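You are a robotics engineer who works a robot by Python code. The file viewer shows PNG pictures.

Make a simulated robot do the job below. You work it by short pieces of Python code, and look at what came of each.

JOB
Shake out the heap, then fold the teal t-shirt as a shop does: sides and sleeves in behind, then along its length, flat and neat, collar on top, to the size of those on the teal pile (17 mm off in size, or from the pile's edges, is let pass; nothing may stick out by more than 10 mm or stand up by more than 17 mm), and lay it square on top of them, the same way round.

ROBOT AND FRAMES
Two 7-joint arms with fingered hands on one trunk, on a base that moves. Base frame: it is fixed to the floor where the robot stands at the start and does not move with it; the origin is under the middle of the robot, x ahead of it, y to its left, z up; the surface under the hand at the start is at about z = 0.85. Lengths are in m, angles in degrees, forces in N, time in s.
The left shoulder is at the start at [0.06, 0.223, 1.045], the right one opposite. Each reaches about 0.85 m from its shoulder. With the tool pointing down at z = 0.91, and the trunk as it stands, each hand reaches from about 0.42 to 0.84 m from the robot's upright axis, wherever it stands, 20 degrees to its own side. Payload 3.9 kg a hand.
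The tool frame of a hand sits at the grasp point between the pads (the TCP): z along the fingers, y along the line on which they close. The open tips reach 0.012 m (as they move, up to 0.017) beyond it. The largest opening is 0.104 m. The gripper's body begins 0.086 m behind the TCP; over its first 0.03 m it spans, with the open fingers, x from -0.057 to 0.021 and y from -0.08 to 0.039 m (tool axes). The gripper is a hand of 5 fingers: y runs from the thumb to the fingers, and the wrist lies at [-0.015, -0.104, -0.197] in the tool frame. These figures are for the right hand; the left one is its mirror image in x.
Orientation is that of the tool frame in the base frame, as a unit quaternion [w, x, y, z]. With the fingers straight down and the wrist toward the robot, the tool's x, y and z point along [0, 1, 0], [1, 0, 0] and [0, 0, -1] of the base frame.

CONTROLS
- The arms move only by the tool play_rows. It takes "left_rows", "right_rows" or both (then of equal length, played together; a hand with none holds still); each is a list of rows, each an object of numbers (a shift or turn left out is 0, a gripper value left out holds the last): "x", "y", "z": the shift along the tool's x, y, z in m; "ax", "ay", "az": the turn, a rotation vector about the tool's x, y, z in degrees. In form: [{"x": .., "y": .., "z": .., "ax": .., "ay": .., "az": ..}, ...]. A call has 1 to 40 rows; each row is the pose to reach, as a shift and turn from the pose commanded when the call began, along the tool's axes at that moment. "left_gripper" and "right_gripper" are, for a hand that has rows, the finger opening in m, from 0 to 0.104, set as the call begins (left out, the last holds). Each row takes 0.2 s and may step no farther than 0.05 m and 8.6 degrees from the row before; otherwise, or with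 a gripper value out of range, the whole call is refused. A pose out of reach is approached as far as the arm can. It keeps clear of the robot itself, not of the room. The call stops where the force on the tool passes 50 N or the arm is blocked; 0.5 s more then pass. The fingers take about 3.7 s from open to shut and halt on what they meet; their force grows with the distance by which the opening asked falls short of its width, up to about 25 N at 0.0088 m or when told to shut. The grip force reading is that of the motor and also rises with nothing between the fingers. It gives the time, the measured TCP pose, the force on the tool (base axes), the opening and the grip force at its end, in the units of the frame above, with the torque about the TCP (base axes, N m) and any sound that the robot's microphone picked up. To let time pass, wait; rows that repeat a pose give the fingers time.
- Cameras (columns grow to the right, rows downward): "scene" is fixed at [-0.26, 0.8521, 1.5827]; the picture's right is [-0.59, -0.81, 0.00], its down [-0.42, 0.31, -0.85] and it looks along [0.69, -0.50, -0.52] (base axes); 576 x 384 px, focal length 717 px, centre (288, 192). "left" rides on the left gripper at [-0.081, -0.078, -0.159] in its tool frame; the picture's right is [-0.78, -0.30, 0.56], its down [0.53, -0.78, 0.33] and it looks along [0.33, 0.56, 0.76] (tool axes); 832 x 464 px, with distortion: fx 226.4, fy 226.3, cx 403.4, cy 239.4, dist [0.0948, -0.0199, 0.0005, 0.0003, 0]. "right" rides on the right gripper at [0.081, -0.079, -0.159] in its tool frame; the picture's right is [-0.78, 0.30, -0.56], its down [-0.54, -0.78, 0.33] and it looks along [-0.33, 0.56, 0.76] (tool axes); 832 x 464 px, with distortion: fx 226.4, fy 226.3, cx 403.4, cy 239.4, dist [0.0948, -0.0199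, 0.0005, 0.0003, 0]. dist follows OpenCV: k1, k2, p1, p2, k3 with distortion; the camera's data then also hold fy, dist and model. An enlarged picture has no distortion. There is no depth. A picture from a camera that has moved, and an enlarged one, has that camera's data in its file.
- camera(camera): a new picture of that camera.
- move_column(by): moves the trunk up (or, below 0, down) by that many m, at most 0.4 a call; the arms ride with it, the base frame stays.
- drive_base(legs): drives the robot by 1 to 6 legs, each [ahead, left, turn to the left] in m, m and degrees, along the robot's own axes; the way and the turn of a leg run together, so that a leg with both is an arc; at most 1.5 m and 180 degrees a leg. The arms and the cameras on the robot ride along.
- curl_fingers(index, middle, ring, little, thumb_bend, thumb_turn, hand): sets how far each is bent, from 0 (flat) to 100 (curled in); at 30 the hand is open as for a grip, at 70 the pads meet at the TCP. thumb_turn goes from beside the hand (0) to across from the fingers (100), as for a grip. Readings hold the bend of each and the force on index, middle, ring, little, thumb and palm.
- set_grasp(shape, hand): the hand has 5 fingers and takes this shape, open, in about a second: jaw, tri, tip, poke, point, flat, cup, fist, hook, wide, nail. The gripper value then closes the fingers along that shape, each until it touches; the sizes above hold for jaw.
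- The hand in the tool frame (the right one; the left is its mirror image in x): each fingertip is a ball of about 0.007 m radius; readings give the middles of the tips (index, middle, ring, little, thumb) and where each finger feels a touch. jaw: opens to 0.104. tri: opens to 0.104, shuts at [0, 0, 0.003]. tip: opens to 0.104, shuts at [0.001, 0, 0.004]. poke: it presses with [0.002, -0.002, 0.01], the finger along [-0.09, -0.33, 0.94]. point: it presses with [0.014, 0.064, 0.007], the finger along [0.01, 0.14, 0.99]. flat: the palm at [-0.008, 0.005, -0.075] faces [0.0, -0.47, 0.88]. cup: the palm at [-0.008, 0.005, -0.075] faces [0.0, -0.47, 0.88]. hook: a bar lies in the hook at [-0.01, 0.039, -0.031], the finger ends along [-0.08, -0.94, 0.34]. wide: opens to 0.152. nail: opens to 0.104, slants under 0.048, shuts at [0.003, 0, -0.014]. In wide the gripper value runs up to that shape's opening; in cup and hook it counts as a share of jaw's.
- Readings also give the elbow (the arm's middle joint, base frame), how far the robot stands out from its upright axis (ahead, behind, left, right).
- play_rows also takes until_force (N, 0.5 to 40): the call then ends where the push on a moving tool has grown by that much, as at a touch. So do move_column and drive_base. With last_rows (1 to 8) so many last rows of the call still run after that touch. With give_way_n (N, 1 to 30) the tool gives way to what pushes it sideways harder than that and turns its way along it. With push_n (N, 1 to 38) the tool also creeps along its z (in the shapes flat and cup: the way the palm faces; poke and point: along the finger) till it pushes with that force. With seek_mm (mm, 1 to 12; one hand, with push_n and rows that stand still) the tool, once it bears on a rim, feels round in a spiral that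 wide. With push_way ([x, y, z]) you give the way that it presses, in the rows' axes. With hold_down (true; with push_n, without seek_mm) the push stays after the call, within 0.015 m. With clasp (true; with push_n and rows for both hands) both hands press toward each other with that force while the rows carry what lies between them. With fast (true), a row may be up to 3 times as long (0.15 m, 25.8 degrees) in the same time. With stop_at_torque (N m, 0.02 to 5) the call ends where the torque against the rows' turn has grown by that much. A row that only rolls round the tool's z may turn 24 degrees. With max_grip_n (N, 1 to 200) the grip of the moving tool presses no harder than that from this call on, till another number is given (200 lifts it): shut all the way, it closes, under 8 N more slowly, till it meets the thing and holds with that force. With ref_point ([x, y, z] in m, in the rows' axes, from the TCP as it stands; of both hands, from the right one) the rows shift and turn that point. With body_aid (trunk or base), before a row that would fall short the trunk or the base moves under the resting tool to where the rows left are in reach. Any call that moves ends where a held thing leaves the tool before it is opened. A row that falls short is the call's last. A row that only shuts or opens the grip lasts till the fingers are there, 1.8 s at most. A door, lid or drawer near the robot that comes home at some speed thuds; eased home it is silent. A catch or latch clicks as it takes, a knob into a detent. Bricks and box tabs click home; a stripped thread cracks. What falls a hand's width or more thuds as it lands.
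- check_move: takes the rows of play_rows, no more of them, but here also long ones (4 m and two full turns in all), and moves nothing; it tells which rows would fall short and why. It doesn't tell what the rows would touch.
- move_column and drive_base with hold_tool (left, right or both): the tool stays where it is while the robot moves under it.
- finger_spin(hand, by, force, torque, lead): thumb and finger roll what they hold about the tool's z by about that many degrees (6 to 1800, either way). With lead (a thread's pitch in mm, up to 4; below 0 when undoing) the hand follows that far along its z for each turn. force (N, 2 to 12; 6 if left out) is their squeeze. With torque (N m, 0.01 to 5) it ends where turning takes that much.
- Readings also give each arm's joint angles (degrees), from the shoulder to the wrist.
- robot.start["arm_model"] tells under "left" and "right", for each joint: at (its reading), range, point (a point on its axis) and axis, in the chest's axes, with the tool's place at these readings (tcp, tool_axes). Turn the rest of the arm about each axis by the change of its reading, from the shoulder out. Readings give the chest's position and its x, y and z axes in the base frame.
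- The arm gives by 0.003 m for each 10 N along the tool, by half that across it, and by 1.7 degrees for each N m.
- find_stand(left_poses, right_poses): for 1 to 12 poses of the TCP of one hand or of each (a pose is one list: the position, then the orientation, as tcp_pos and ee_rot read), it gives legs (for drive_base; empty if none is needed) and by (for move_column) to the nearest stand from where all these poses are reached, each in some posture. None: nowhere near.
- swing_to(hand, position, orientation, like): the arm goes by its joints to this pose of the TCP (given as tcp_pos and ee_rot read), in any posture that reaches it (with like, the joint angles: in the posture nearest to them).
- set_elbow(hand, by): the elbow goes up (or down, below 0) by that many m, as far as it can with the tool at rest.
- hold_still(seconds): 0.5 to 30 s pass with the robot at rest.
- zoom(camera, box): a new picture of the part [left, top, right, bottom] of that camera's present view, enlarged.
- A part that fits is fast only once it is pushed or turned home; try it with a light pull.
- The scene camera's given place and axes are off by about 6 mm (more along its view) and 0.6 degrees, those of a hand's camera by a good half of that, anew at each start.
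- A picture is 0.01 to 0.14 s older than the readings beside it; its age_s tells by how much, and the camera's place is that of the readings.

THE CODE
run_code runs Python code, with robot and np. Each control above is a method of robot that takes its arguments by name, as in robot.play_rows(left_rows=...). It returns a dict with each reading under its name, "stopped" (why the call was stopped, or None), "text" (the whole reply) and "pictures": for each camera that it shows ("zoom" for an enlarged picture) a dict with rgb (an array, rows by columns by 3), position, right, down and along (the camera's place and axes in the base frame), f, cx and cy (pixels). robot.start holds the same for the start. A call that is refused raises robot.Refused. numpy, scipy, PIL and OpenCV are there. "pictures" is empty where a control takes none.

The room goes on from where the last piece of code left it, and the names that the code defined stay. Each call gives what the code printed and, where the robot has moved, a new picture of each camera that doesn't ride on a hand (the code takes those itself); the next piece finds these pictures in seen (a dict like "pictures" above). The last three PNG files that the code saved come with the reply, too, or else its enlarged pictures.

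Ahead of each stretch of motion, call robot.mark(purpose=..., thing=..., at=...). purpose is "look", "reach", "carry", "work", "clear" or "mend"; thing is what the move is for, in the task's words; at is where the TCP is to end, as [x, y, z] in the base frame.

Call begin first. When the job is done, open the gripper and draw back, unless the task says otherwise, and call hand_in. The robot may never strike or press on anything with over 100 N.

Request:
begin()

```text
The code runs in /workdir/runs/start0.
t: 0.0
left_tcp_pos: [0.3701, 0.454, 1.1371]
left_ee_rot: [0.0, 0.707, 0.707, -0.001]
left_contact_force: [0.0, 0.0, 0.0]
left_wrist_torque: [0.0, 0.0, 0.0]
left_width: 0.1035
left_grip_force: 0.0
left_shape: jaw
left_bend: [30.0, 30.0, 30.0, 30.0, 30.0, 97.0]
left_finger forces: [0.0, 0.0, 0.1, 0.0, 0.0, 0.1]
left_fingertips: [[-0.0062, 0.0574, 0.0023], [0.0115, 0.0591, 0.0043], [0.0279, 0.0603, 0.001], [0.0423, 0.0576, -0.0185], [0.0, -0.0586, 0.002]]
left_joint angles: [29.0, 104.8, 25.9, 101.2, 105.2, -94.2, 17.3]
left_elbow: [0.047, 0.537, 1.138]
right_tcp_pos: [0.434, 0.0512, 1.0807]
right_ee_rot: [-0.001, 0.708, 0.706, -0.001]
right_contact_force: [0.0, 0.0, 0.0]
right_wrist_torque: [0.0, 0.0, 0.0]
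right_width: 0.1038
right_grip_force: 0.2
right_shape: jaw
right_bend: [30.0, 30.0, 30.0, 30.0, 30.0, 97.0]
right_finger forces: [0.0, 0.0, 0.0, 0.1, 0.0, 0.0]
right_fingertips: [[0.0065, 0.0581, 0.0033], [-0.0112, 0.0592, 0.0039], [-0.0281, 0.0586, -0.0002], [-0.0424, 0.0563, -0.0198], [0.0002, -0.0591, 0.0015]]
right_joint angles: [134.2, 10.9, -82.3, 99.2, -91.6, 97.5, -91.9]
right_elbow: [0.328, -0.265, 1.23]
trunk travel left (down, up): [-0.17, 0.222]
robot x, y, heading: [0.0002, 0.0052, 0.1]
stands out: [0.51, 0.43, 0.61, 0.32]
chest position: [0.0215, 0.0023, 1.0512]
chest axes: [[0.9845, -0.0004, -0.1752], [0.0, 1.0, -0.0022], [0.1752, 0.0022, 0.9845]]
at 0 s; pictures: scene
```

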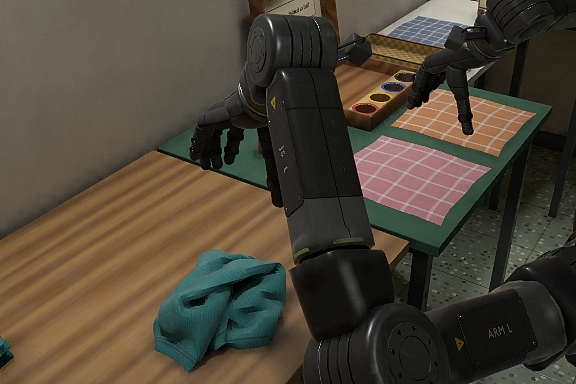

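```python
from PIL import Image
import json
print(robot.start.keys())
for c in ['left','right','scene']:
    r=robot.camera(camera=c)
    p=r['pictures'][c]
    Image.fromarray(p['rgb']).save(f'{c}.png')
    print({k:v for k,v in p.items() if k!='rgb'})
print(robot.start['arm_model'])
print(robot.start['text'])
```

```text
dict_keys(['stopped', 'text', 't', 'left_tcp_pos', 'left_ee_rot', 'left_contact_force', 'left_wrist_torque', 'left_width', 'left_grip_force', 'left_shape', 'left_bend', 'left_finger forces', 'left_fingertips', 'left_joint angles', 'left_elbow', 'right_tcp_pos', 'right_ee_rot', 'right_contact_force', 'right_wrist_torque', 'right_width', 'right_grip_force', 'right_shape', 'right_bend', 'right_finger forces', 'right_fingertips', 'right_joint angles', 'right_elbow', 'trunk travel left (down, up)', 'robot x, y, heading', 'stands out', 'chest position', 'chest axes', 'pictures', 'arm_model'])
{'position': array([0.2922, 0.372 , 1.2967]), 'right': array([-0.296 , -0.7767, -0.5559]), 'down': array([-0.7774,  0.5341, -0.3323]), 'along': array([ 0.5551,  0.3338, -0.7619]), 'f': 226.4, 'cx': 403.4, 'cy': 239.4, 'fy': 226.3, 'dist': array([ 0.0948, -0.0199,  0.0005,  0.0003,  0.    ]), 'model': 'radial', 'age_s': 0.031}
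{'position': array([0.3559, 0.1327, 1.2403]), 'right': array([ 0.2957, -0.7761,  0.557 ]), 'down': array([-0.7778, -0.5341, -0.3314]), 'along': array([ 0.5546, -0.3352, -0.7616]), 'f': 226.4, 'cx': 403.4, 'cy': 239.4, 'fy': 226.3, 'dist': array([ 0.0948, -0.0199,  0.0005,  0.0003,  0.    ]), 'model': 'radial', 'age_s': 0.053}
{'position': array([-0.26  ,  0.8521,  1.5827]), 'right': array([-0.5891, -0.8081,  0.    ]), 'down': array([-0.4234,  0.3087, -0.8517]), 'along': array([ 0.6883, -0.5018, -0.524 ]), 'f': 716.6, 'cx': 288.0, 'cy': 192.0, 'age_s': 0.05}
{'left': {'at': [28.97, 104.84, 25.91, 101.18, 105.2, -94.23, 17.31], 'range': [[-66.0, 170.0], [-23.0, 147.0], [-147.0, 147.0], [2.0, 144.0], [-164.0, 164.0], [-115.0, 115.0], [-172.0, 172.0]], 'point': [[0.0389, 0.1512, 0.0008], [0.0389, 0.2207, 0.001], [0.0267, 0.3157, 0.0232], [0.0097, 0.535, 0.0911], [0.0671, 0.5246, 0.1709], [0.1894, 0.4632, 0.3244], [0.2297, 0.4634, 0.2869]], 'axis': [[0.0004, -1.0, -0.0022], [0.8745, -0.0007, 0.4851], [0.1246, -0.9661, -0.226], [0.8038, 0.2318, -0.5479], [-0.5949, 0.2985, -0.7463], [-0.2017, -0.9542, -0.2209], [-0.7321, -0.003, 0.6811]], 'slides': [False, False, False, False, False, False, False], 'tcp': [0.3268, 0.4489, 0.1484], 'tool_axes': [[-0.0011, 1.0, 0.0033], [0.9846, 0.0005, 0.1748], [0.1748, 0.0034, -0.9846]]}, 'right': {'at': [134.15, 10.87, -82.28, 99.17, -91.63, 97.52, -91.89], 'range': [[-66.0, 170.0], [-23.0, 147.0], [-147.0, 147.0], [2.0, 144.0], [-164.0, 164.0], [-115.0, 115.0], [-172.0, 172.0]], 'point': [[0.0391, -0.1558, 0.0002], [0.0391, -0.2254, 0.0], [0.1083, -0.244, 0.0673], [0.2706, -0.2681, 0.2287], [0.2775, -0.1729, 0.2543], [0.2625, 0.0308, 0.2783], [0.3028, 0.0309, 0.2408]], 'axis': [[0.0004, -1.0, -0.0022], [0.6972, 0.0018, -0.7169], [0.7041, -0.1898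, 0.6843], [-0.709, -0.1338, 0.6924], [-0.0729, 0.9905, 0.1167], [-0.6809, 0.0361, -0.7314], [0.732, 0.0021, -0.6813]], 'slides': [False, False, False, False, False, False, False], 'tcp': [0.3998, 0.0464, 0.1024], 'tool_axes': [[0.0006, 1.0, 0.0037], [0.9847, -0.0012, 0.1745], [0.1745, 0.0036, -0.9846]]}}
t: 0.0
left_tcp_pos: [0.3701, 0.454, 1.1371]
left_ee_rot: [0.0, 0.707, 0.707, -0.001]
left_contact_force: [0.0, 0.0, 0.0]
left_wrist_torque: [0.0, 0.0, 0.0]
left_width: 0.1035
left_grip_force: 0.0
left_shape: jaw
left_bend: [30.0, 30.0, 30.0, 30.0, 30.0, 97.0]
left_finger forces: [0.0, 0.0, 0.1, 0.0, 0.0, 0.1]
left_fingertips: [[-0.0062, 0.0574, 0.0023], [0.0115, 0.0591, 0.0043], [0.0279, 0.0603, 0.001], [0.0423, 0.0576, -0.0185], [0.0, -0.0586, 0.002]]
left_joint angles: [29.0, 104.8, 25.9, 101.2, 105.2, -94.2, 17.3]
left_elbow: [0.047, 0.537, 1.138]
right_tcp_pos: [0.434, 0.0512, 1.0807]
right_ee_rot: [-0.001, 0.708, 0.706, -0.001]
right_contact_force: [0.0, 0.0, 0.0]
right_wrist_torque: [0.0, 0.0, 0.0]
right_width: 0.1038
right_grip_force: 0.2
right_shape: jaw
right_bend: [30.0, 30.0, 30.0, 30.0, 30.0, 97.0]
right_finger forces: [0.0, 0.0, 0.0, 0.1, 0.0, 0.0]
right_fingertips: [[0.0065, 0.0581, 0.0033], [-0.0112, 0.0592, 0.0039], [-0.0281, 0.0586, -0.0002], [-0.0424, 0.0563, -0.0198], [0.0002, -0.0591, 0.0015]]
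right_joint angles: [134.2, 10.9, -82.3, 99.2, -91.6, 97.5, -91.9]
right_elbow: [0.328, -0.265, 1.23]
trunk travel left (down, up): [-0.17, 0.222]
robot x, y, heading: [0.0002, 0.0052, 0.1]
stands out: [0.51, 0.43, 0.61, 0.32]
chest position: [0.0215, 0.0023, 1.0512]
chest axes: [[0.9845, -0.0004, -0.1752], [0.0, 1.0, -0.0022], [0.1752, 0.0022, 0.9845]]
at 0 s; pictures: left.png, right.png, scene.png
```

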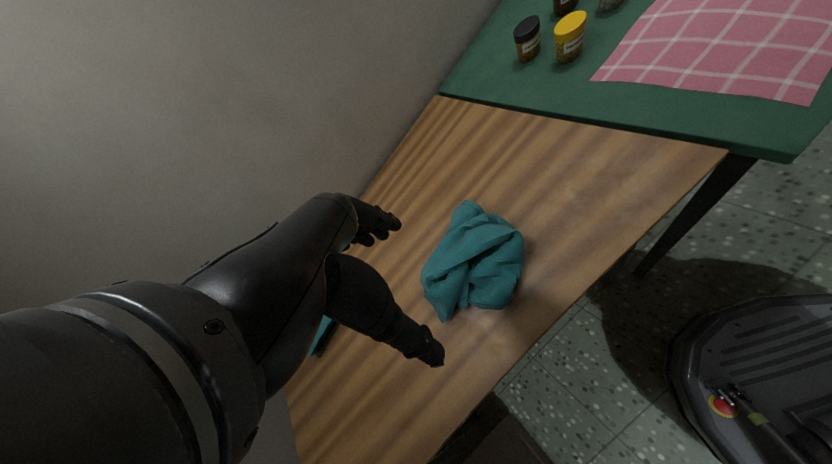

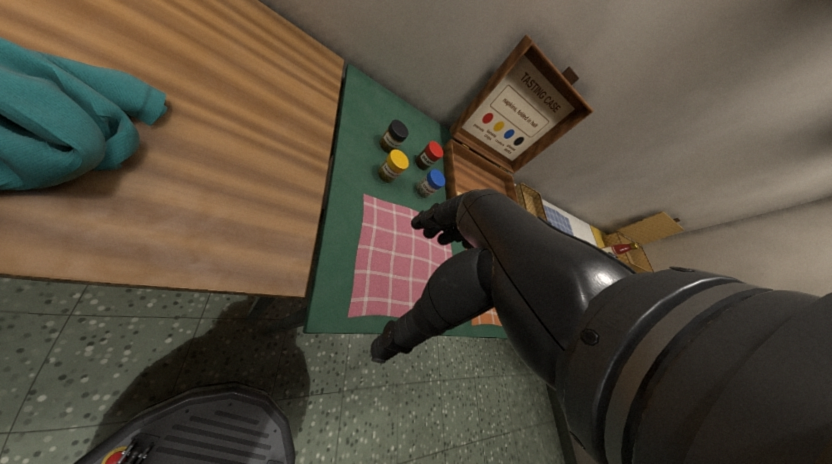

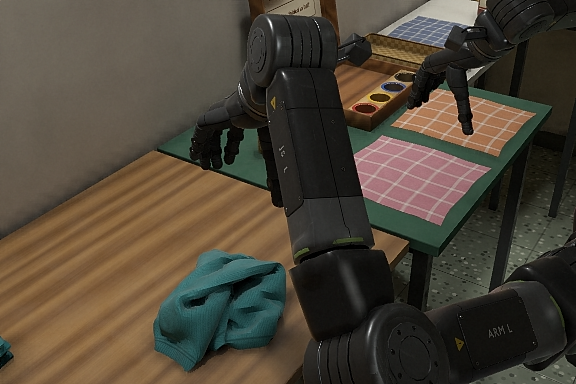

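```python
import cv2
from scipy.spatial.transform import Rotation as Rot
def pic(c):
    return robot.camera(camera=c)['pictures'][c]
def proj(p,P):
    P=np.asarray(P,float); d=P-p['position']
    x=d@p['right']; y=d@p['down']; z=d@p['along']
    z=np.where(z>1e-3,z,np.nan)
    x=x/z; y=y/z
    if p.get('dist') is not None:
        k1,k2,p1,p2,k3=p['dist']; r2=x*x+y*y
        rad=1+k1*r2+k2*r2*r2+k3*r2**3
        xd=x*rad+2*p1*x*y+p2*(r2+2*x*x); yd=y*rad+p1*(r2+2*y*y)+2*p2*x*y
        bad=r2>4.3
        x=np.where(bad,np.nan,xd); y=np.where(bad,np.nan,yd)
    return np.stack([p['cx']+p['f']*x,p['cy']+p.get('fy',p['f'])*y],-1)
def ray(p,u,v):
    x=(u-p['cx'])/p['f']; y=(v-p['cy'])/p.get('fy',p['f'])
    if p.get('dist') is not None:
        k1,k2,p1,p2,k3=p['dist']; xd,yd=x,y
        for i in range(60):
            r2=x*x+y*y; rad=1+k1*r2+k2*r2*r2+k3*r2**3
            x=(xd-(2*p1*x*y+p2*(r2+2*x*x)))/rad; y=(yd-(p1*(r2+2*y*y)+2*p2*x*y))/rad
    d=x*p['right']+y*p['down']+p['along']
    return d/np.linalg.norm(d)
def onz(p,u,v,z):
    d=ray(p,u,v); return p['position']+d*(z-p['position'][2])/d[2]
def tri(obs):
    A=np.zeros((3,3)); b=np.zeros(3)
    for p,u,v in obs:
        d=ray(p,u,v); M=np.eye(3)-np.outer(d,d); A+=M; b+=M@p['position']
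    X=np.linalg.solve(A,b)
    return X,[float(np.linalg.norm(np.cross(X-p['position'],ray(p,u,v)))) for p,u,v in obs]
def ortho(p,z,xr=(0.1,1.1),yr=(-0.2,1.2),res=0.0015,grid=0.1,name=None):
    xs=np.arange(xr[1],xr[0],-res); ys=np.arange(yr[1],yr[0],-res)
    X,Y=np.meshgrid(xs,ys,indexing='ij')
    uv=proj(p,np.stack([X,Y,np.full_like(X,z)],-1))
    uv=np.nan_to_num(uv,nan=-10).astype(np.float32)
    im=cv2.remap(np.ascontiguousarray(p['rgb']),uv[...,0],uv[...,1],cv2.INTER_CUBIC)
    if grid:
        ov=im.copy()
        for x in np.arange(np.ceil(xr[0]/grid)*grid,xr[1],grid):
            r=int(round((xr[1]-x)/res)); cv2.line(ov,(0,r),(im.shape[1],r),(255,255,255),1)
        for y in np.arange(np.ceil(yr[0]/grid)*grid,yr[1],grid):
            c=int(round((yr[1]-y)/res)); cv2.line(ov,(c,0),(c,im.shape[0]),(255,255,255),1)
        im=cv2.addWeighted(ov,0.25,im,0.75,0)
        for x in np.arange(np.ceil(xr[0]/grid)*grid,xr[1],grid):
            r=int(round((xr[1]-x)/res)); cv2.putText(im,f'{x:.2f}',(2,r-2),0,0.4,(255,255,0),1)
        for y in np.arange(np.ceil(yr[0]/grid)*grid,yr[1],grid):
            c=int(round((yr[1]-y)/res)); cv2.putText(im,f'{y:.2f}',(c+2,12),0,0.4,(255,255,0),1)
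    if name: Image.fromarray(im).save(name)
    return im
L0=pic('left');R0=pic('right');S0=pic('scene')
# table corners
print('near right corner',tri([(L0,728,150),(R0,305,296),(S0,410,240)]))
print('far right corner',tri([(L0,436,95),(R0,344,59),(S0,154,151)]))
```

```text
near right corner (array([0.43887062, 0.08554393, 0.85602974]), [0.006234995011003549, 0.0021453449302167617, 0.00533019973747178])
far right corner (array([0.99331743, 0.29303431, 0.85391445]), [0.00705408064203767, 0.0032975871312615076, 0.0049728718128089055])
at 0 s; pictures: none, as the robot has not moved
```

```python
for n,p in [('oL',L0),('oR',R0),('oS',S0)]:
    ortho(p,0.85,xr=(-0.1,1.1),yr=(-0.2,1.5),res=0.0018,name=n+'.png')
```

```text
at 0 s; pictures: oL.png, oR.png, oS.png
```

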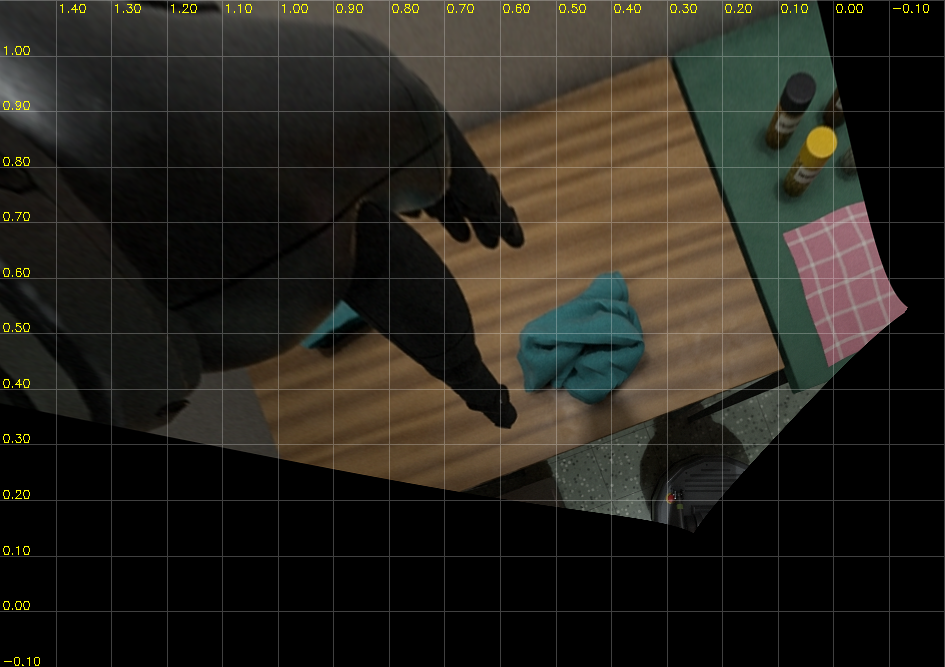

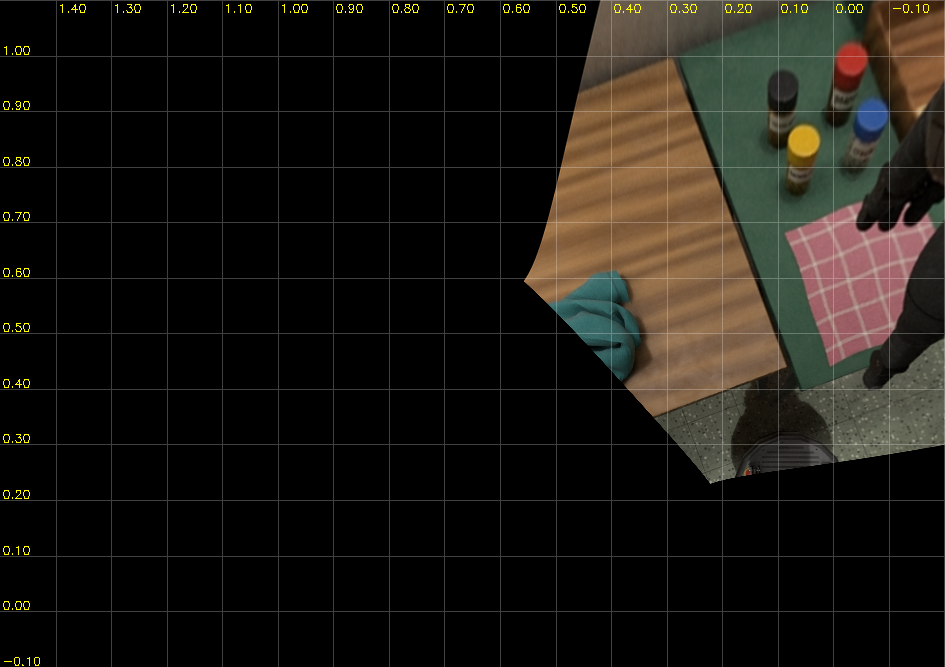

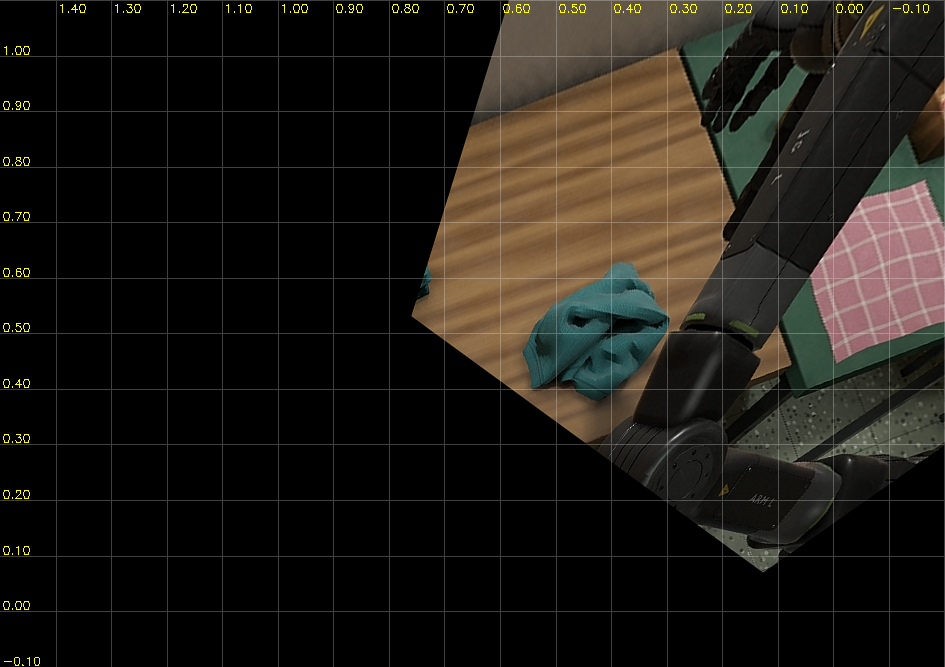

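```python
def zoom(c,box,name=None):
    p=robot.zoom(camera=c,box=box)['pictures']['zoom']
    if name: Image.fromarray(p['rgb']).save(name)
    return p
Zs=zoom('scene',[130,235,310,384],'z1.png'); print(Zs['rgb'].shape,{k:v for k,v in Zs.items() if k!='rgb'})
Zl=zoom('left',[400,185,545,335],'z2.png'); print(Zl['rgb'].shape)
Zr=zoom('right',[0,20,200,210],'z3.png')
```

```text
(384, 576, 3) {'position': array([-0.26  ,  0.8521,  1.5827]), 'right': array([-0.5891, -0.8081,  0.    ]), 'down': array([-0.4234,  0.3087, -0.8517]), 'along': array([ 0.6883, -0.5018, -0.524 ]), 'f': 1846.7, 'cx': 463.2, 'cy': -110.8, 'age_s': 0.05}
(461, 832, 3)
at 0 s; pictures: z1.png, z2.png, z3.png
```

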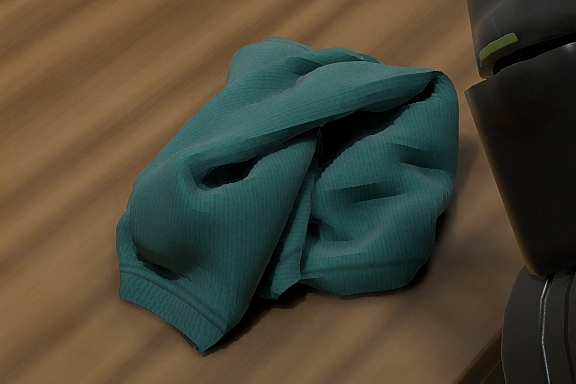

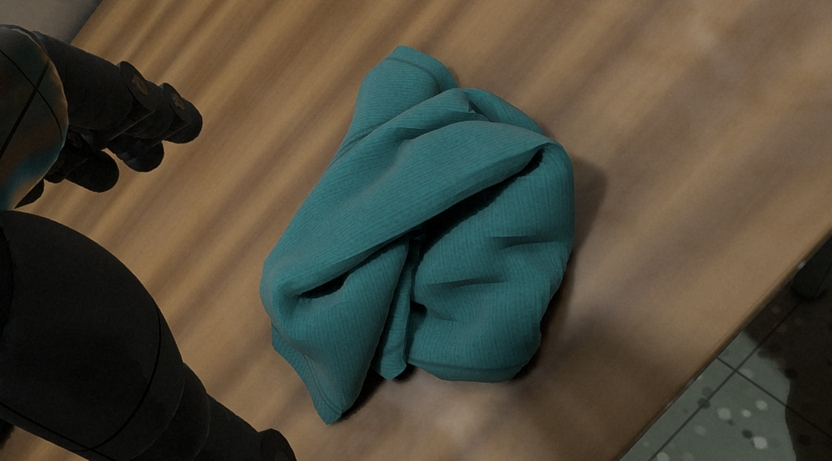

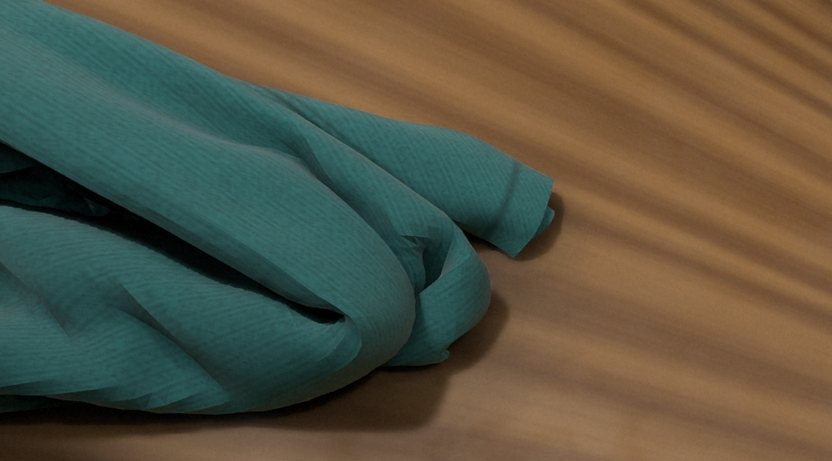

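```python
a=zoom('scene',[145,310,225,380],'z1.png')
b=zoom('left',[430,265,530,330],'z2.png')
ortho(L0,0.0,xr=(-0.5,1.1),yr=(-0.6,1.5),res=0.0025,name='oL.png')
```

```text
at 0 s; pictures: z1.png, z2.png, oL.png
```

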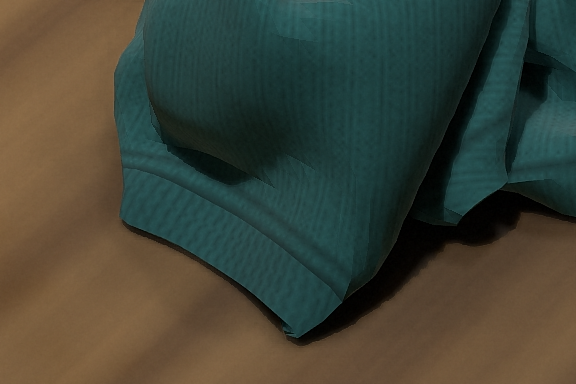

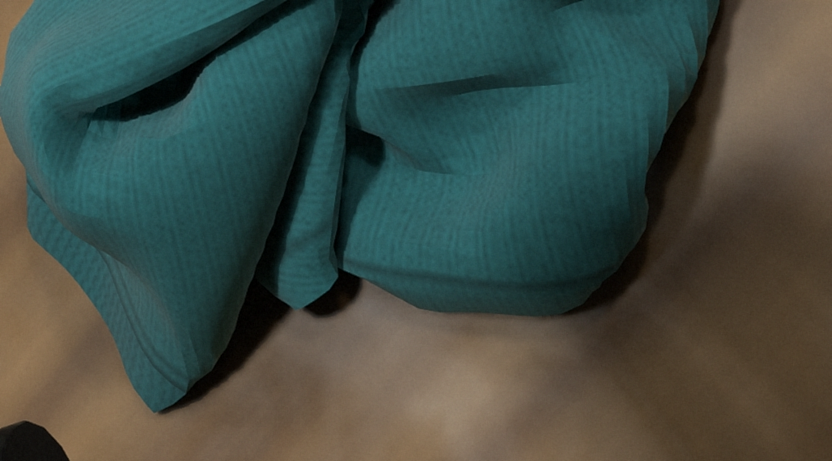

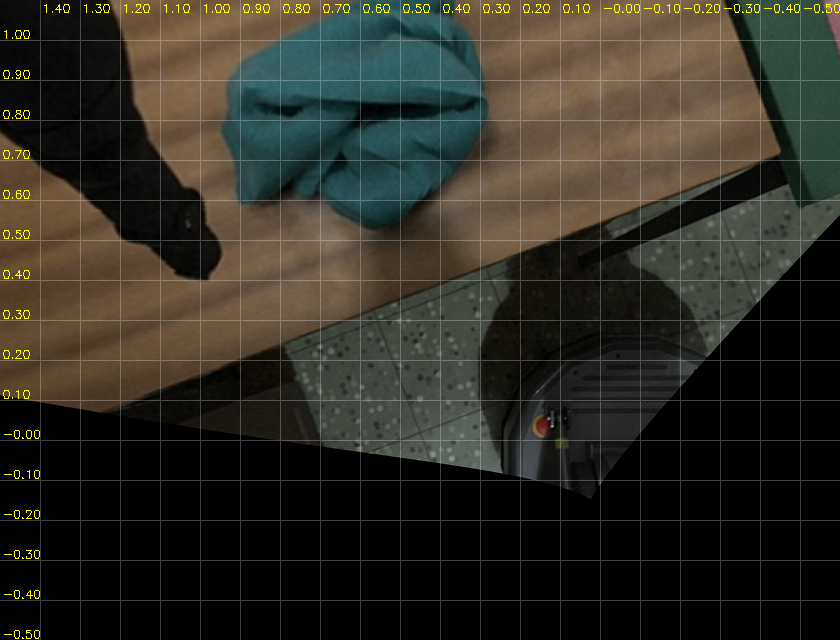

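```python
a=zoom('left',[400,330,640,464])
im=a['rgb'].astype(float); Image.fromarray(np.clip((im/255)**0.55*255,0,255).astype(np.uint8)).save('z1.png')
b=zoom('left',[270,290,380,380],'z2.png')
c=zoom('scene',[0,325,60,384],'z3.png')
```

```text
at 0 s; pictures: z1.png, z2.png, z3.png
```

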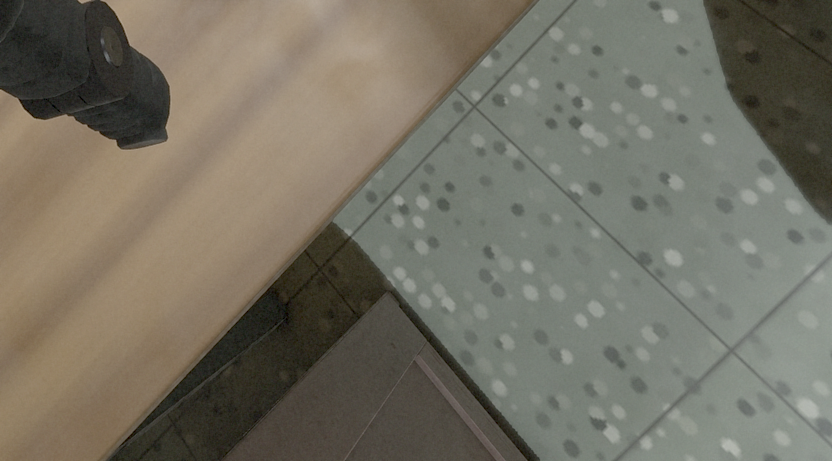

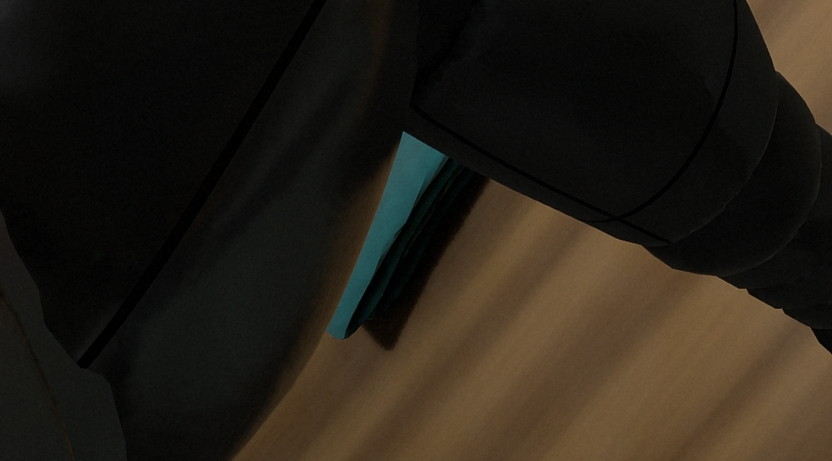

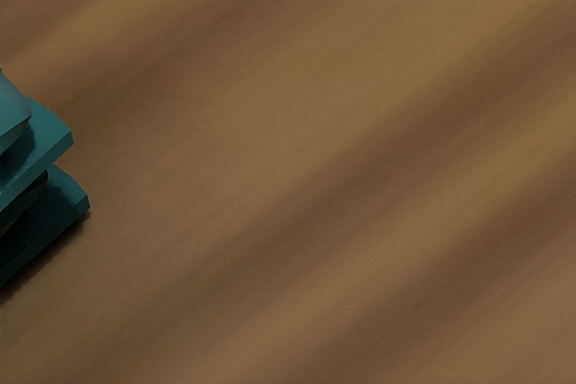

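```python
TH=np.radians(20.7); O=np.array([0.438,0.086,0.0])
U=np.array([np.cos(TH),np.sin(TH),0]); V=np.array([-np.sin(TH),np.cos(TH),0]); W=np.array([0,0,1.])
RT=np.stack([U,V,W],1)
def t2b(p): return O+RT@np.asarray(p,float)
def b2t(p): return RT.T@(np.asarray(p,float)-O)
def tp(p):
    q=dict(p); q['position']=b2t(p['position'])
    for k in ['right','down','along']: q[k]=RT.T@np.asarray(p[k])
    return q
def show(r,keys=('tcp_pos','contact_force','width','grip_force','elbow','joint angles')):
    print('t',r['t'],'stopped',r['stopped'],'base',r['robot x, y, heading'],b2t(list(r['robot x, y, heading'][:2])+[0])[:2].round(3))
    for h in ['left','right']:
        print(' ',h,'tcpT',b2t(r[h+'_tcp_pos']).round(4),'F',(RT.T@np.array(r[h+'_contact_force'])).round(1),'w',r[h+'_width'],'g',r[h+'_grip_force'],'elbT',b2t(r[h+'_elbow']).round(2),r[h+'_joint angles'])
robot.mark(purpose='reach',thing='teal t-shirt heap',at=[0.18,0.60,1.137])
r=robot.drive_base(legs=[[0.0,0.04,20.6]])
show(r); print(r['text'][-400:])
L1=tp(pic('left'));R1=tp(pic('right'))
Image.fromarray(L1['rgb']).save('left.png');Image.fromarray(R1['rgb']).save('right.png')
```

```text
t 2.0 stopped None base [-0.0104, 0.0438, 20.7] [-0.434  0.119]
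  left tcpT [-0.0643  0.5688  1.1366] F [-0.1 -0.1  0. ] w 0.1038 g 0.2 elbT [-0.39  0.65  1.14] [29.0, 104.8, 25.9, 101.2, 105.2, -94.2, 17.4]
  right tcpT [7.0000e-04 1.6640e-01 1.0805e+00] F [0.7 0.2 0. ] w 0.1038 g 0.0 elbT [-0.1  -0.15  1.23] [134.1, 10.8, -82.3, 99.1, -91.6, 97.6, -91.9]
-0.0198], [0.0002, -0.0591, 0.0015]]
right_joint angles: [134.1, 10.8, -82.3, 99.1, -91.6, 97.6, -91.9]
right_elbow: [0.394, -0.092, 1.23]
trunk travel left (down, up): [-0.17, 0.222]
robot x, y, heading: [-0.0104, 0.0438, 20.7]
stands out: [0.51, 0.43, 0.61, 0.32]
chest position: [0.0118, 0.0493, 1.0512]
chest axes: [[0.9202, 0.3502, -0.1752], [-0.3561, 0.9344, -0.0026], [0.1628, 0.0648, 0.9845]]
at 2 s; pictures: scene, left.png, right.png
```

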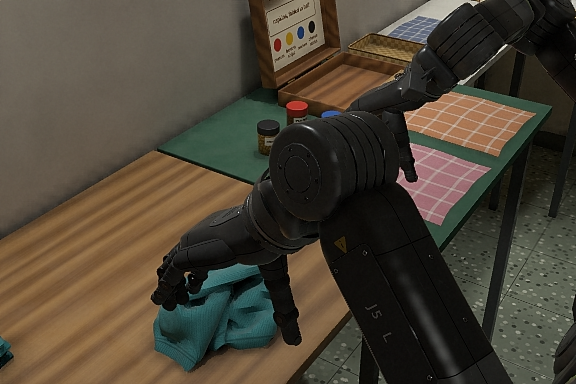

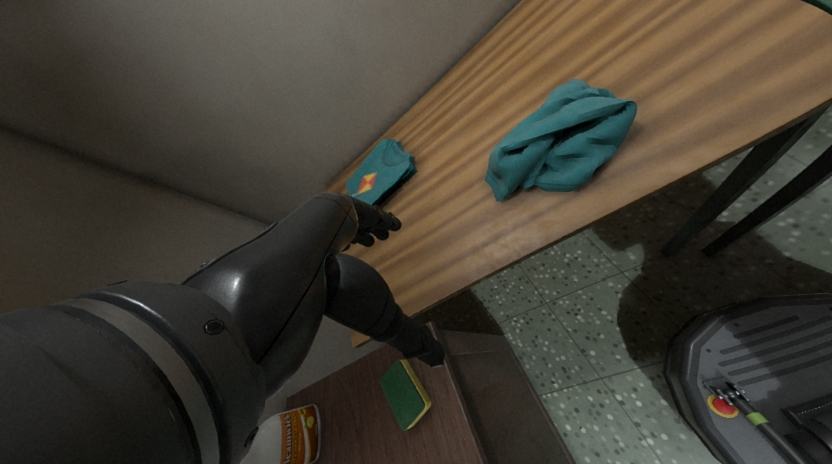

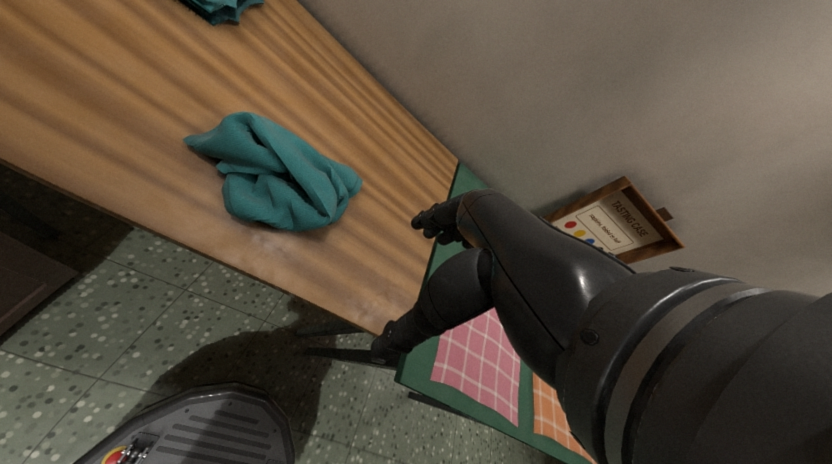

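```python
np.set_printoptions(suppress=True,precision=4)
ZP=tp(zoom('left',[335,130,425,215],'z1.png'))
ortho(L1,0.85,xr=(-0.6,0.7),yr=(-0.1,1.3),res=0.0016,name='oL.png')
zz=tp(zoom('left',[200,310,600,464])); im=zz['rgb'].astype(float); Image.fromarray(np.clip((im/255)**0.6*255,0,255).astype(np.uint8)).save('z2.png')
print('cab foot',onz(L1,508,337,0), onz(R1,78,275,0))
for z in [0.7,0.75,0.8,0.85]: print(z,onz(L1,433,322,z), onz(L1,318,420,z))
```

```text
cab foot [-0.0328  0.7206  0.    ] [-0.0325  0.7308  0.    ]
0.7 [0.0047 0.7523 0.7   ] [-0.0908  1.2267  0.7   ]
0.75 [-0.0076  0.7301  0.75  ] [-0.0951  1.1647  0.75  ]
0.8 [-0.0199  0.7078  0.8   ] [-0.0994  1.1027  0.8   ]
0.85 [-0.0322  0.6856  0.85  ] [-0.1037  1.0407  0.85  ]
at 2 s; pictures: z1.png, oL.png, z2.png
```

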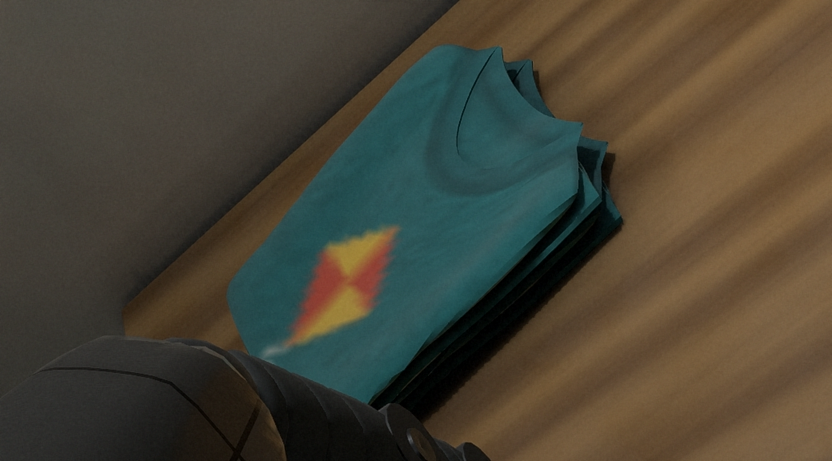

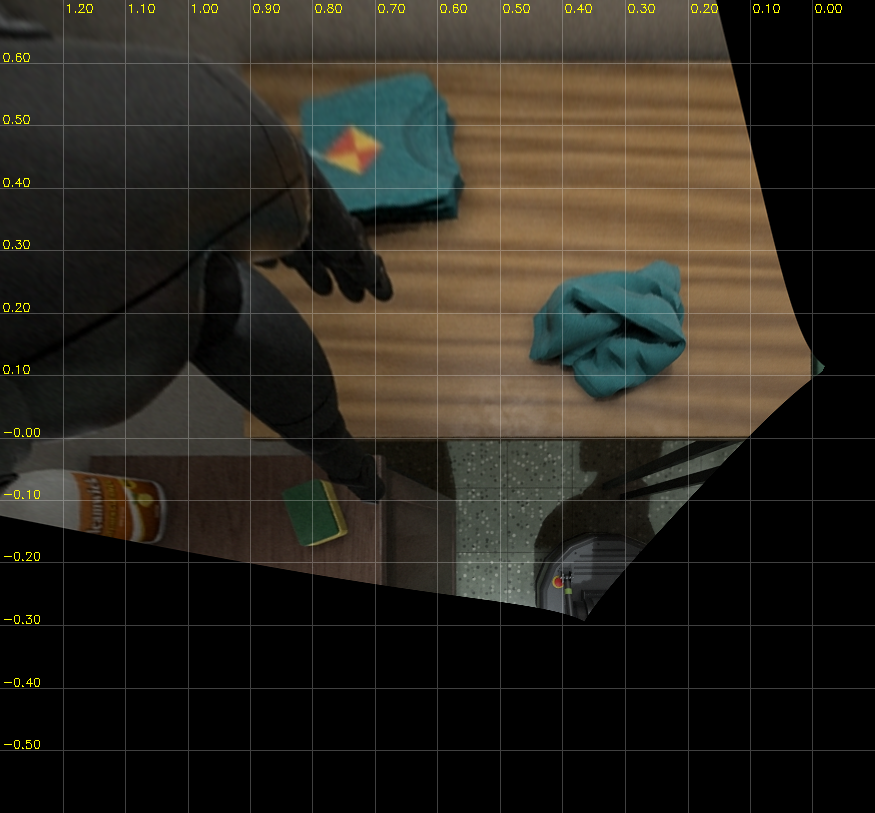

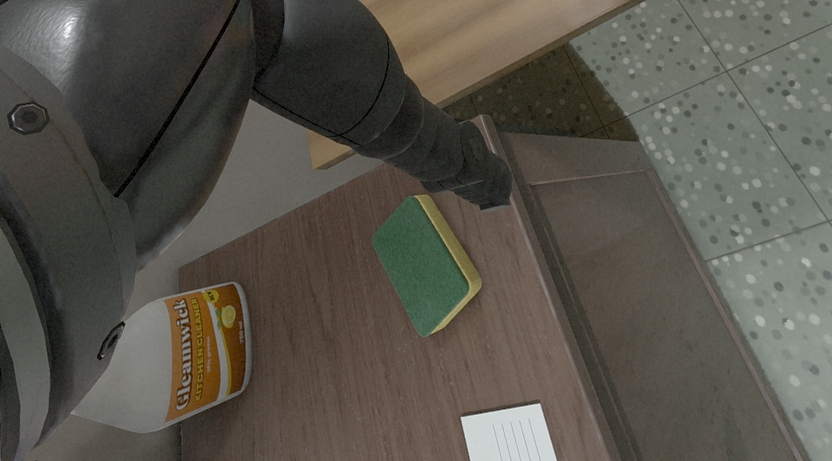

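```python
zz=tp(zoom('left',[150,330,700,464])); im=zz['rgb'].astype(float); Image.fromarray(np.clip((im/255)**0.6*255,0,255).astype(np.uint8)).save('z2.png')
ZH1=tp(zoom('left',[475,70,645,210],'z1.png'))
ZH2=tp(zoom('right',[175,100,370,240],'z3.png'))
AM=robot.start['arm_model']
def fk(h,q):
    m=AM[h]; T=np.eye(4); pts=[]
    for i in range(7):
        a=np.array(m['axis'][i]); a=a/np.linalg.norm(a); p=np.array(m['point'][i])
        pts.append(T[:3,:3]@p+T[:3,3])
        Rm=Rot.from_rotvec(a*np.radians(q[i]-m['at'][i])).as_matrix()
        A=np.eye(4);A[:3,:3]=Rm;A[:3,3]=p-Rm@p
        T=T@A
    return T[:3,:3]@np.array(m['tcp'])+T[:3,3], T[:3,:3]@np.array(m['tool_axes']).T, np.array(pts)
for h in ['left','right']:
    p,Rm,pts=fk(h,r[h+'_joint angles']); C=np.array(r['chest axes']); 
    print(C.T@p+r['chest position'], C@p+r['chest position'], r[h+'_tcp_pos']); print(pts)
```

```text
[0.177  0.5927 1.1389] [0.4438 0.3518 1.2796] [0.1768, 0.5954, 1.1366]
[[0.0389 0.1512 0.0008]
 [0.0389 0.2207 0.001 ]
 [0.0267 0.3157 0.0231]
 [0.0098 0.5351 0.0909]
 [0.0671 0.5247 0.1707]
 [0.1894 0.4633 0.3243]
 [0.2297 0.4634 0.2868]]
[0.3798 0.2393 1.0814] [ 0.3782 -0.05    1.2196] [0.3798, 0.2419, 1.0805]
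[[ 0.0391 -0.1558  0.0002]
 [ 0.0391 -0.2254  0.    ]
 [ 0.1084 -0.2439  0.0673]
 [ 0.2708 -0.2677  0.2285]
 [ 0.2778 -0.1725  0.2541]
 [ 0.2629  0.0312  0.2781]
 [ 0.3031  0.0312  0.2405]]
at 2 s; pictures: z2.png, z1.png, z3.png
```

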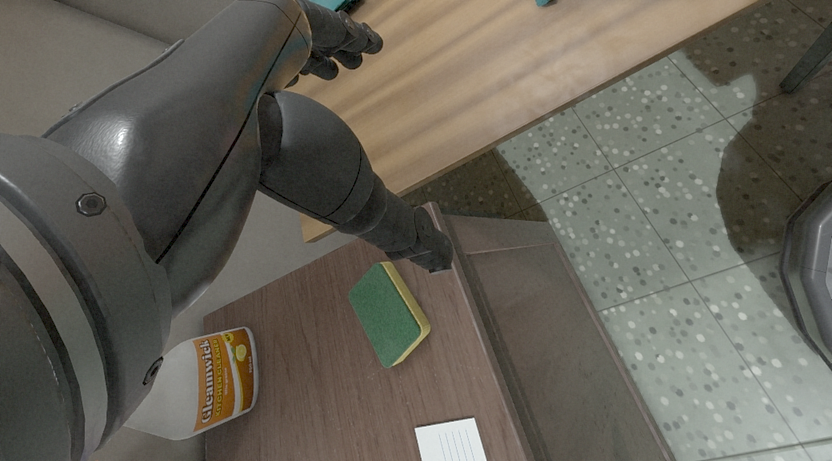

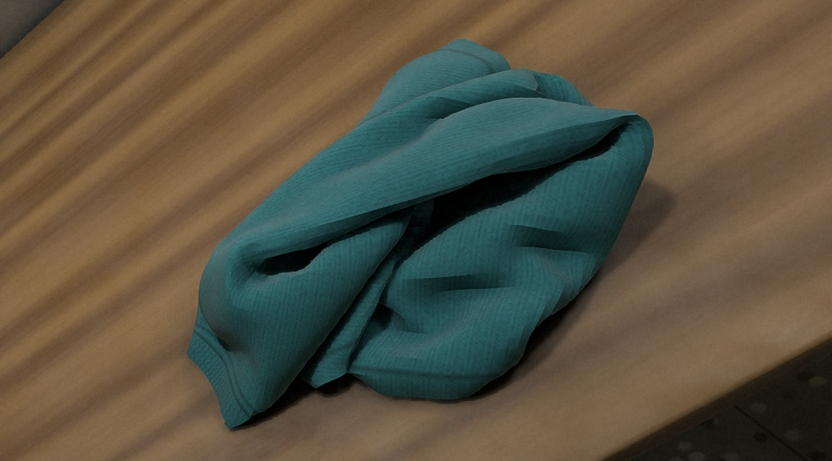

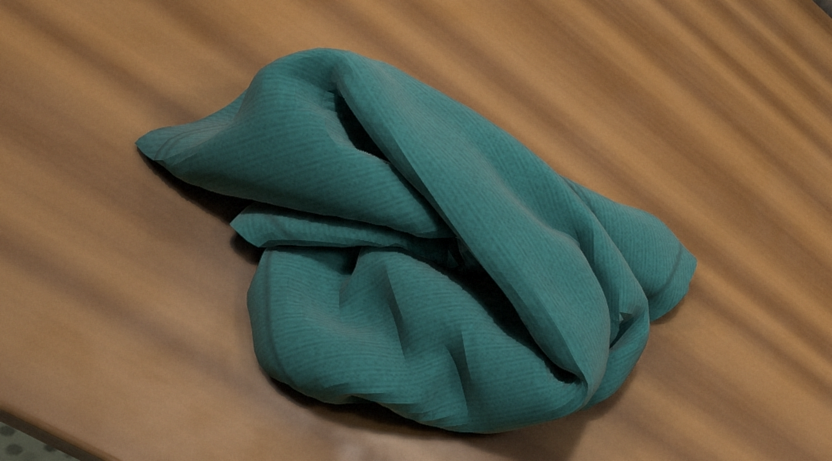

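```python
ZsT,ZlT,ZrT=tp(Zs),tp(Zl),tp(Zr)
print('neck near',tri([(ZsT,205,352),(ZlT,330,424),(ZH1,232,430),(ZH2,137,146)]))
print('neck near (hands)',tri([(ZlT,330,424),(ZH1,232,430),(ZH2,137,146)]))
print('neck far',tri([(ZsT,120,297),(ZlT,272,345),(ZH1,187,355)]))
print('sleeve',tri([(ZlT,400,46),(ZH1,462,40),(ZH2,697,260),(ZrT,553,180)]))
print('hem tip',tri([(ZlT,390,378),(ZH1,317,387),(ZH2,230,225),(ZsT,277,298)]))
print('hole',tri([(ZlT,300,295),(ZH1,262,265),(ZH2,335,92),(ZsT,203,182)]))
ortho(ZH1,0.86,xr=(0.0,0.36),yr=(0.15,0.52),res=0.0006,grid=0.05,name='o1.png')
ortho(ZlT,0.86,xr=(0.0,0.36),yr=(0.15,0.52),res=0.0006,grid=0.05,name='o2.png')
ortho(ZP,0.89,xr=(0.28,0.6),yr=(0.52,0.86),res=0.0006,grid=0.05,name='o3.png');
```

```text
neck near (array([0.1216, 0.4487, 0.8569]), [0.0028897329288747778, 0.0014482282523128407, 0.005160407239059372, 0.004657918342818424])
neck near (hands) (array([0.1273, 0.4523, 0.8455]), [0.002947762369496126, 0.0008794410340476067, 0.0037456510066066428])
neck far (array([0.1835, 0.4448, 0.8612]), [0.0018947941933365915, 0.0023093691069069615, 0.00385481533108833])
sleeve (array([0.2648, 0.2204, 0.8576]), [0.0027648282317863063, 0.0015747698061465113, 0.002880602306708702, 0.0008609119731426827])
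hem tip (array([0.1108, 0.3999, 0.8624]), [0.0014756646361837004, 0.004767846833785243, 0.0033371245120378205, 0.0026683965307039543])
hole (array([0.1648, 0.3922, 0.9155]), [0.0013209556995021836, 0.0030600339975430605, 0.0035474341967996043, 0.0023167205651784288])
at 2 s; pictures: o1.png, o2.png, o3.png
```

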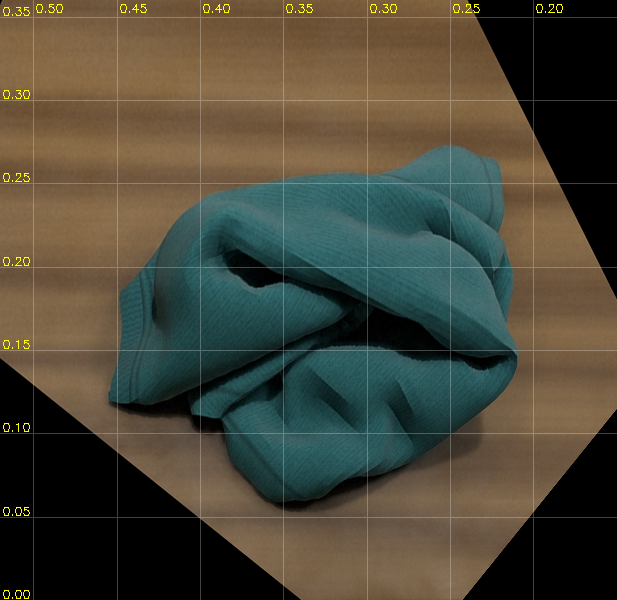

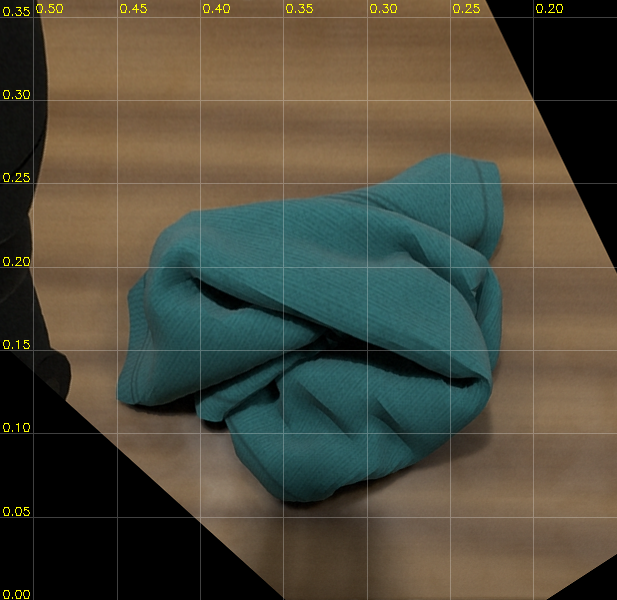

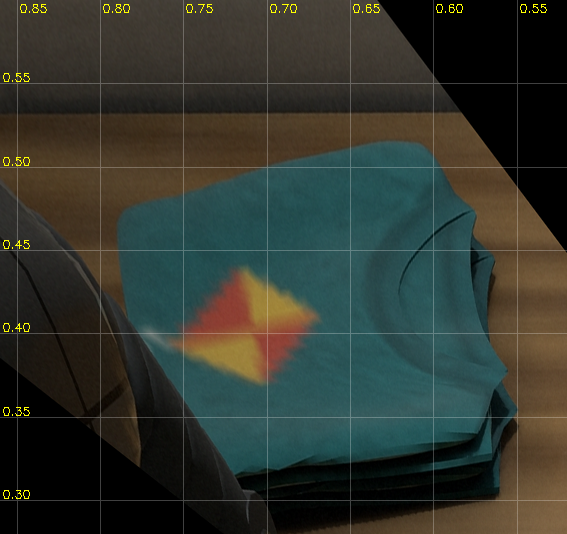

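```python
ST={}
def q2R(q): return Rot.from_quat([q[1],q[2],q[3],q[0]]).as_matrix()
def R2q(Rm): x,y,z,w=Rot.from_matrix(Rm).as_quat(); return [float(w),float(x),float(y),float(z)]
def meas(r,h): return b2t(r[h+'_tcp_pos']), RT.T@q2R(r[h+'_ee_rot'])
CMD={}
def sync(r,hands=('left','right')):
    ST['r']=r
    for h in hands: CMD[h]=meas(r,h)
RD=np.array([[0,1,0],[1,0,0],[0,0,-1.]]).T
def ori(yaw=0,pitch=0,roll=0):
    # yaw about vertical; pitch>0 swings the fingers toward tool y (forward); roll>0 swings the fingers toward the left
    return Rot.from_euler('z',yaw,degrees=True).as_matrix()@Rot.from_euler('y',-pitch,degrees=True).as_matrix()@Rot.from_euler('x',roll,degrees=True).as_matrix()@RD
robot.mark(purpose='reach',thing='teal t-shirt heap',at=t2b([0.01,0.80,1.26]).tolist())
r=robot.move_column(by=0.12); show(r); print(r['chest position'],r['chest axes'],r['stands out'],r['trunk travel left (down, up)'])
r=robot.drive_base(legs=[[0.06,0.22,0]]); show(r); sync(r)
L2=tp(pic('left'));R2=tp(pic('right'))
Image.fromarray(L2['rgb']).save('left.png');Image.fromarray(R2['rgb']).save('right.png')
```

```text
t 4.0 stopped None base [-0.0104, 0.0439, 20.7] [-0.434  0.119]
  left tcpT [-0.0645  0.5687  1.2558] F [-0.2 -0.2  0.1] w 0.1038 g 0.1 elbT [-0.42  0.64  1.3 ] [15.6, 111.7, 20.6, 97.7, 109.2, -83.1, 14.8]
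  right tcpT [0.0003 0.1664 1.2002] F [ 0.3 -0.1  0.1] w 0.1038 g 0.2 elbT [-0.13 -0.15  1.34] [122.4, 10.3, -82.6, 93.9, -96.4, 96.6, -97.0]
[-0.0247, 0.0354, 1.1736] [[0.9337, 0.3557, -0.0405], [-0.3561, 0.9344, -0.0023], [0.0371, 0.0166, 0.9992]] [0.51, 0.37, 0.6, 0.32] [-0.29, 0.102]
t 6.6 stopped None base [-0.0295, 0.2668, 20.7] [-0.373  0.334]
  left tcpT [-0.0058  0.7892  1.2568] F [-0.3  0.1  0.2] w 0.1038 g 0.2 elbT [-0.37  0.86  1.3 ] [15.4, 111.9, 20.7, 97.6, 109.3, -83.0, 14.8]
  right tcpT [0.0592 0.3867 1.2008] F [-0.1  0.3 -0.3] w 0.1038 g 0.1 elbT [-0.07  0.07  1.34] [122.4, 10.3, -82.6, 93.9, -96.4, 96.6, -97.1]
at 7 s; pictures: scene, left.png, right.png
```

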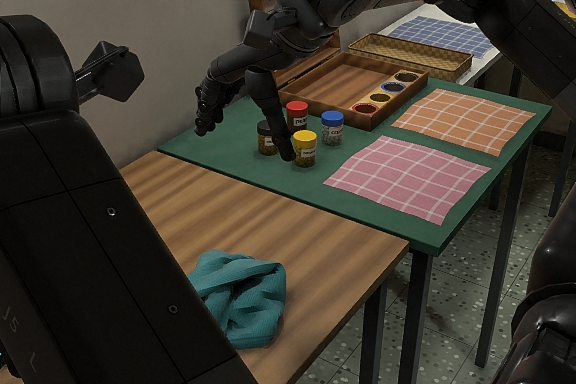

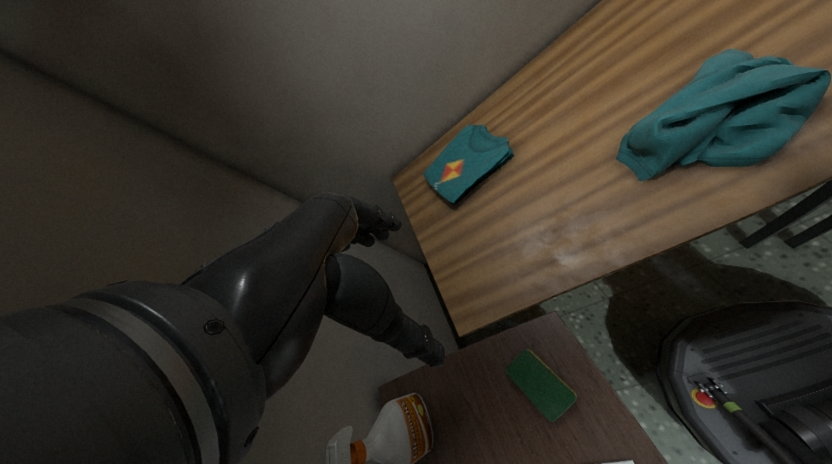

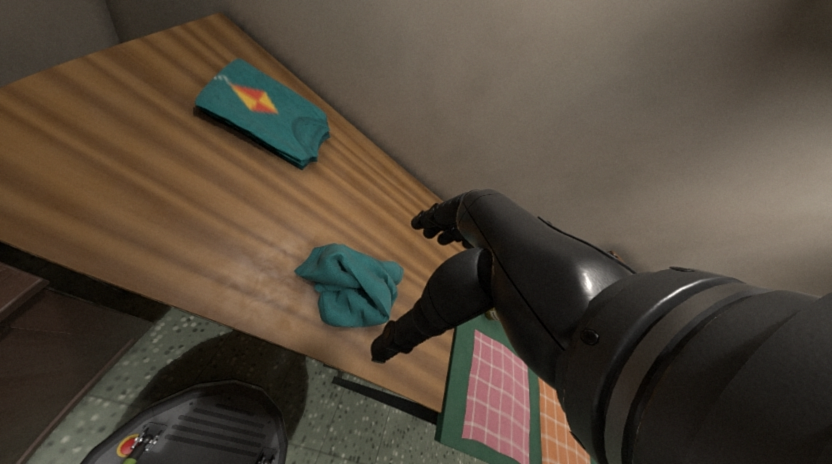

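```python
PL2=tp(zoom('left',[415,115,525,215],'z1.png'))
PR2=tp(zoom('right',[185,50,340,175],'z2.png'))
HL2=tp(zoom('left',[605,90,715,190],'z3.png'))
HR2=tp(zoom('right',[285,235,415,335]))
```

```text
at 7 s; pictures: z1.png, z2.png, z3.png
```

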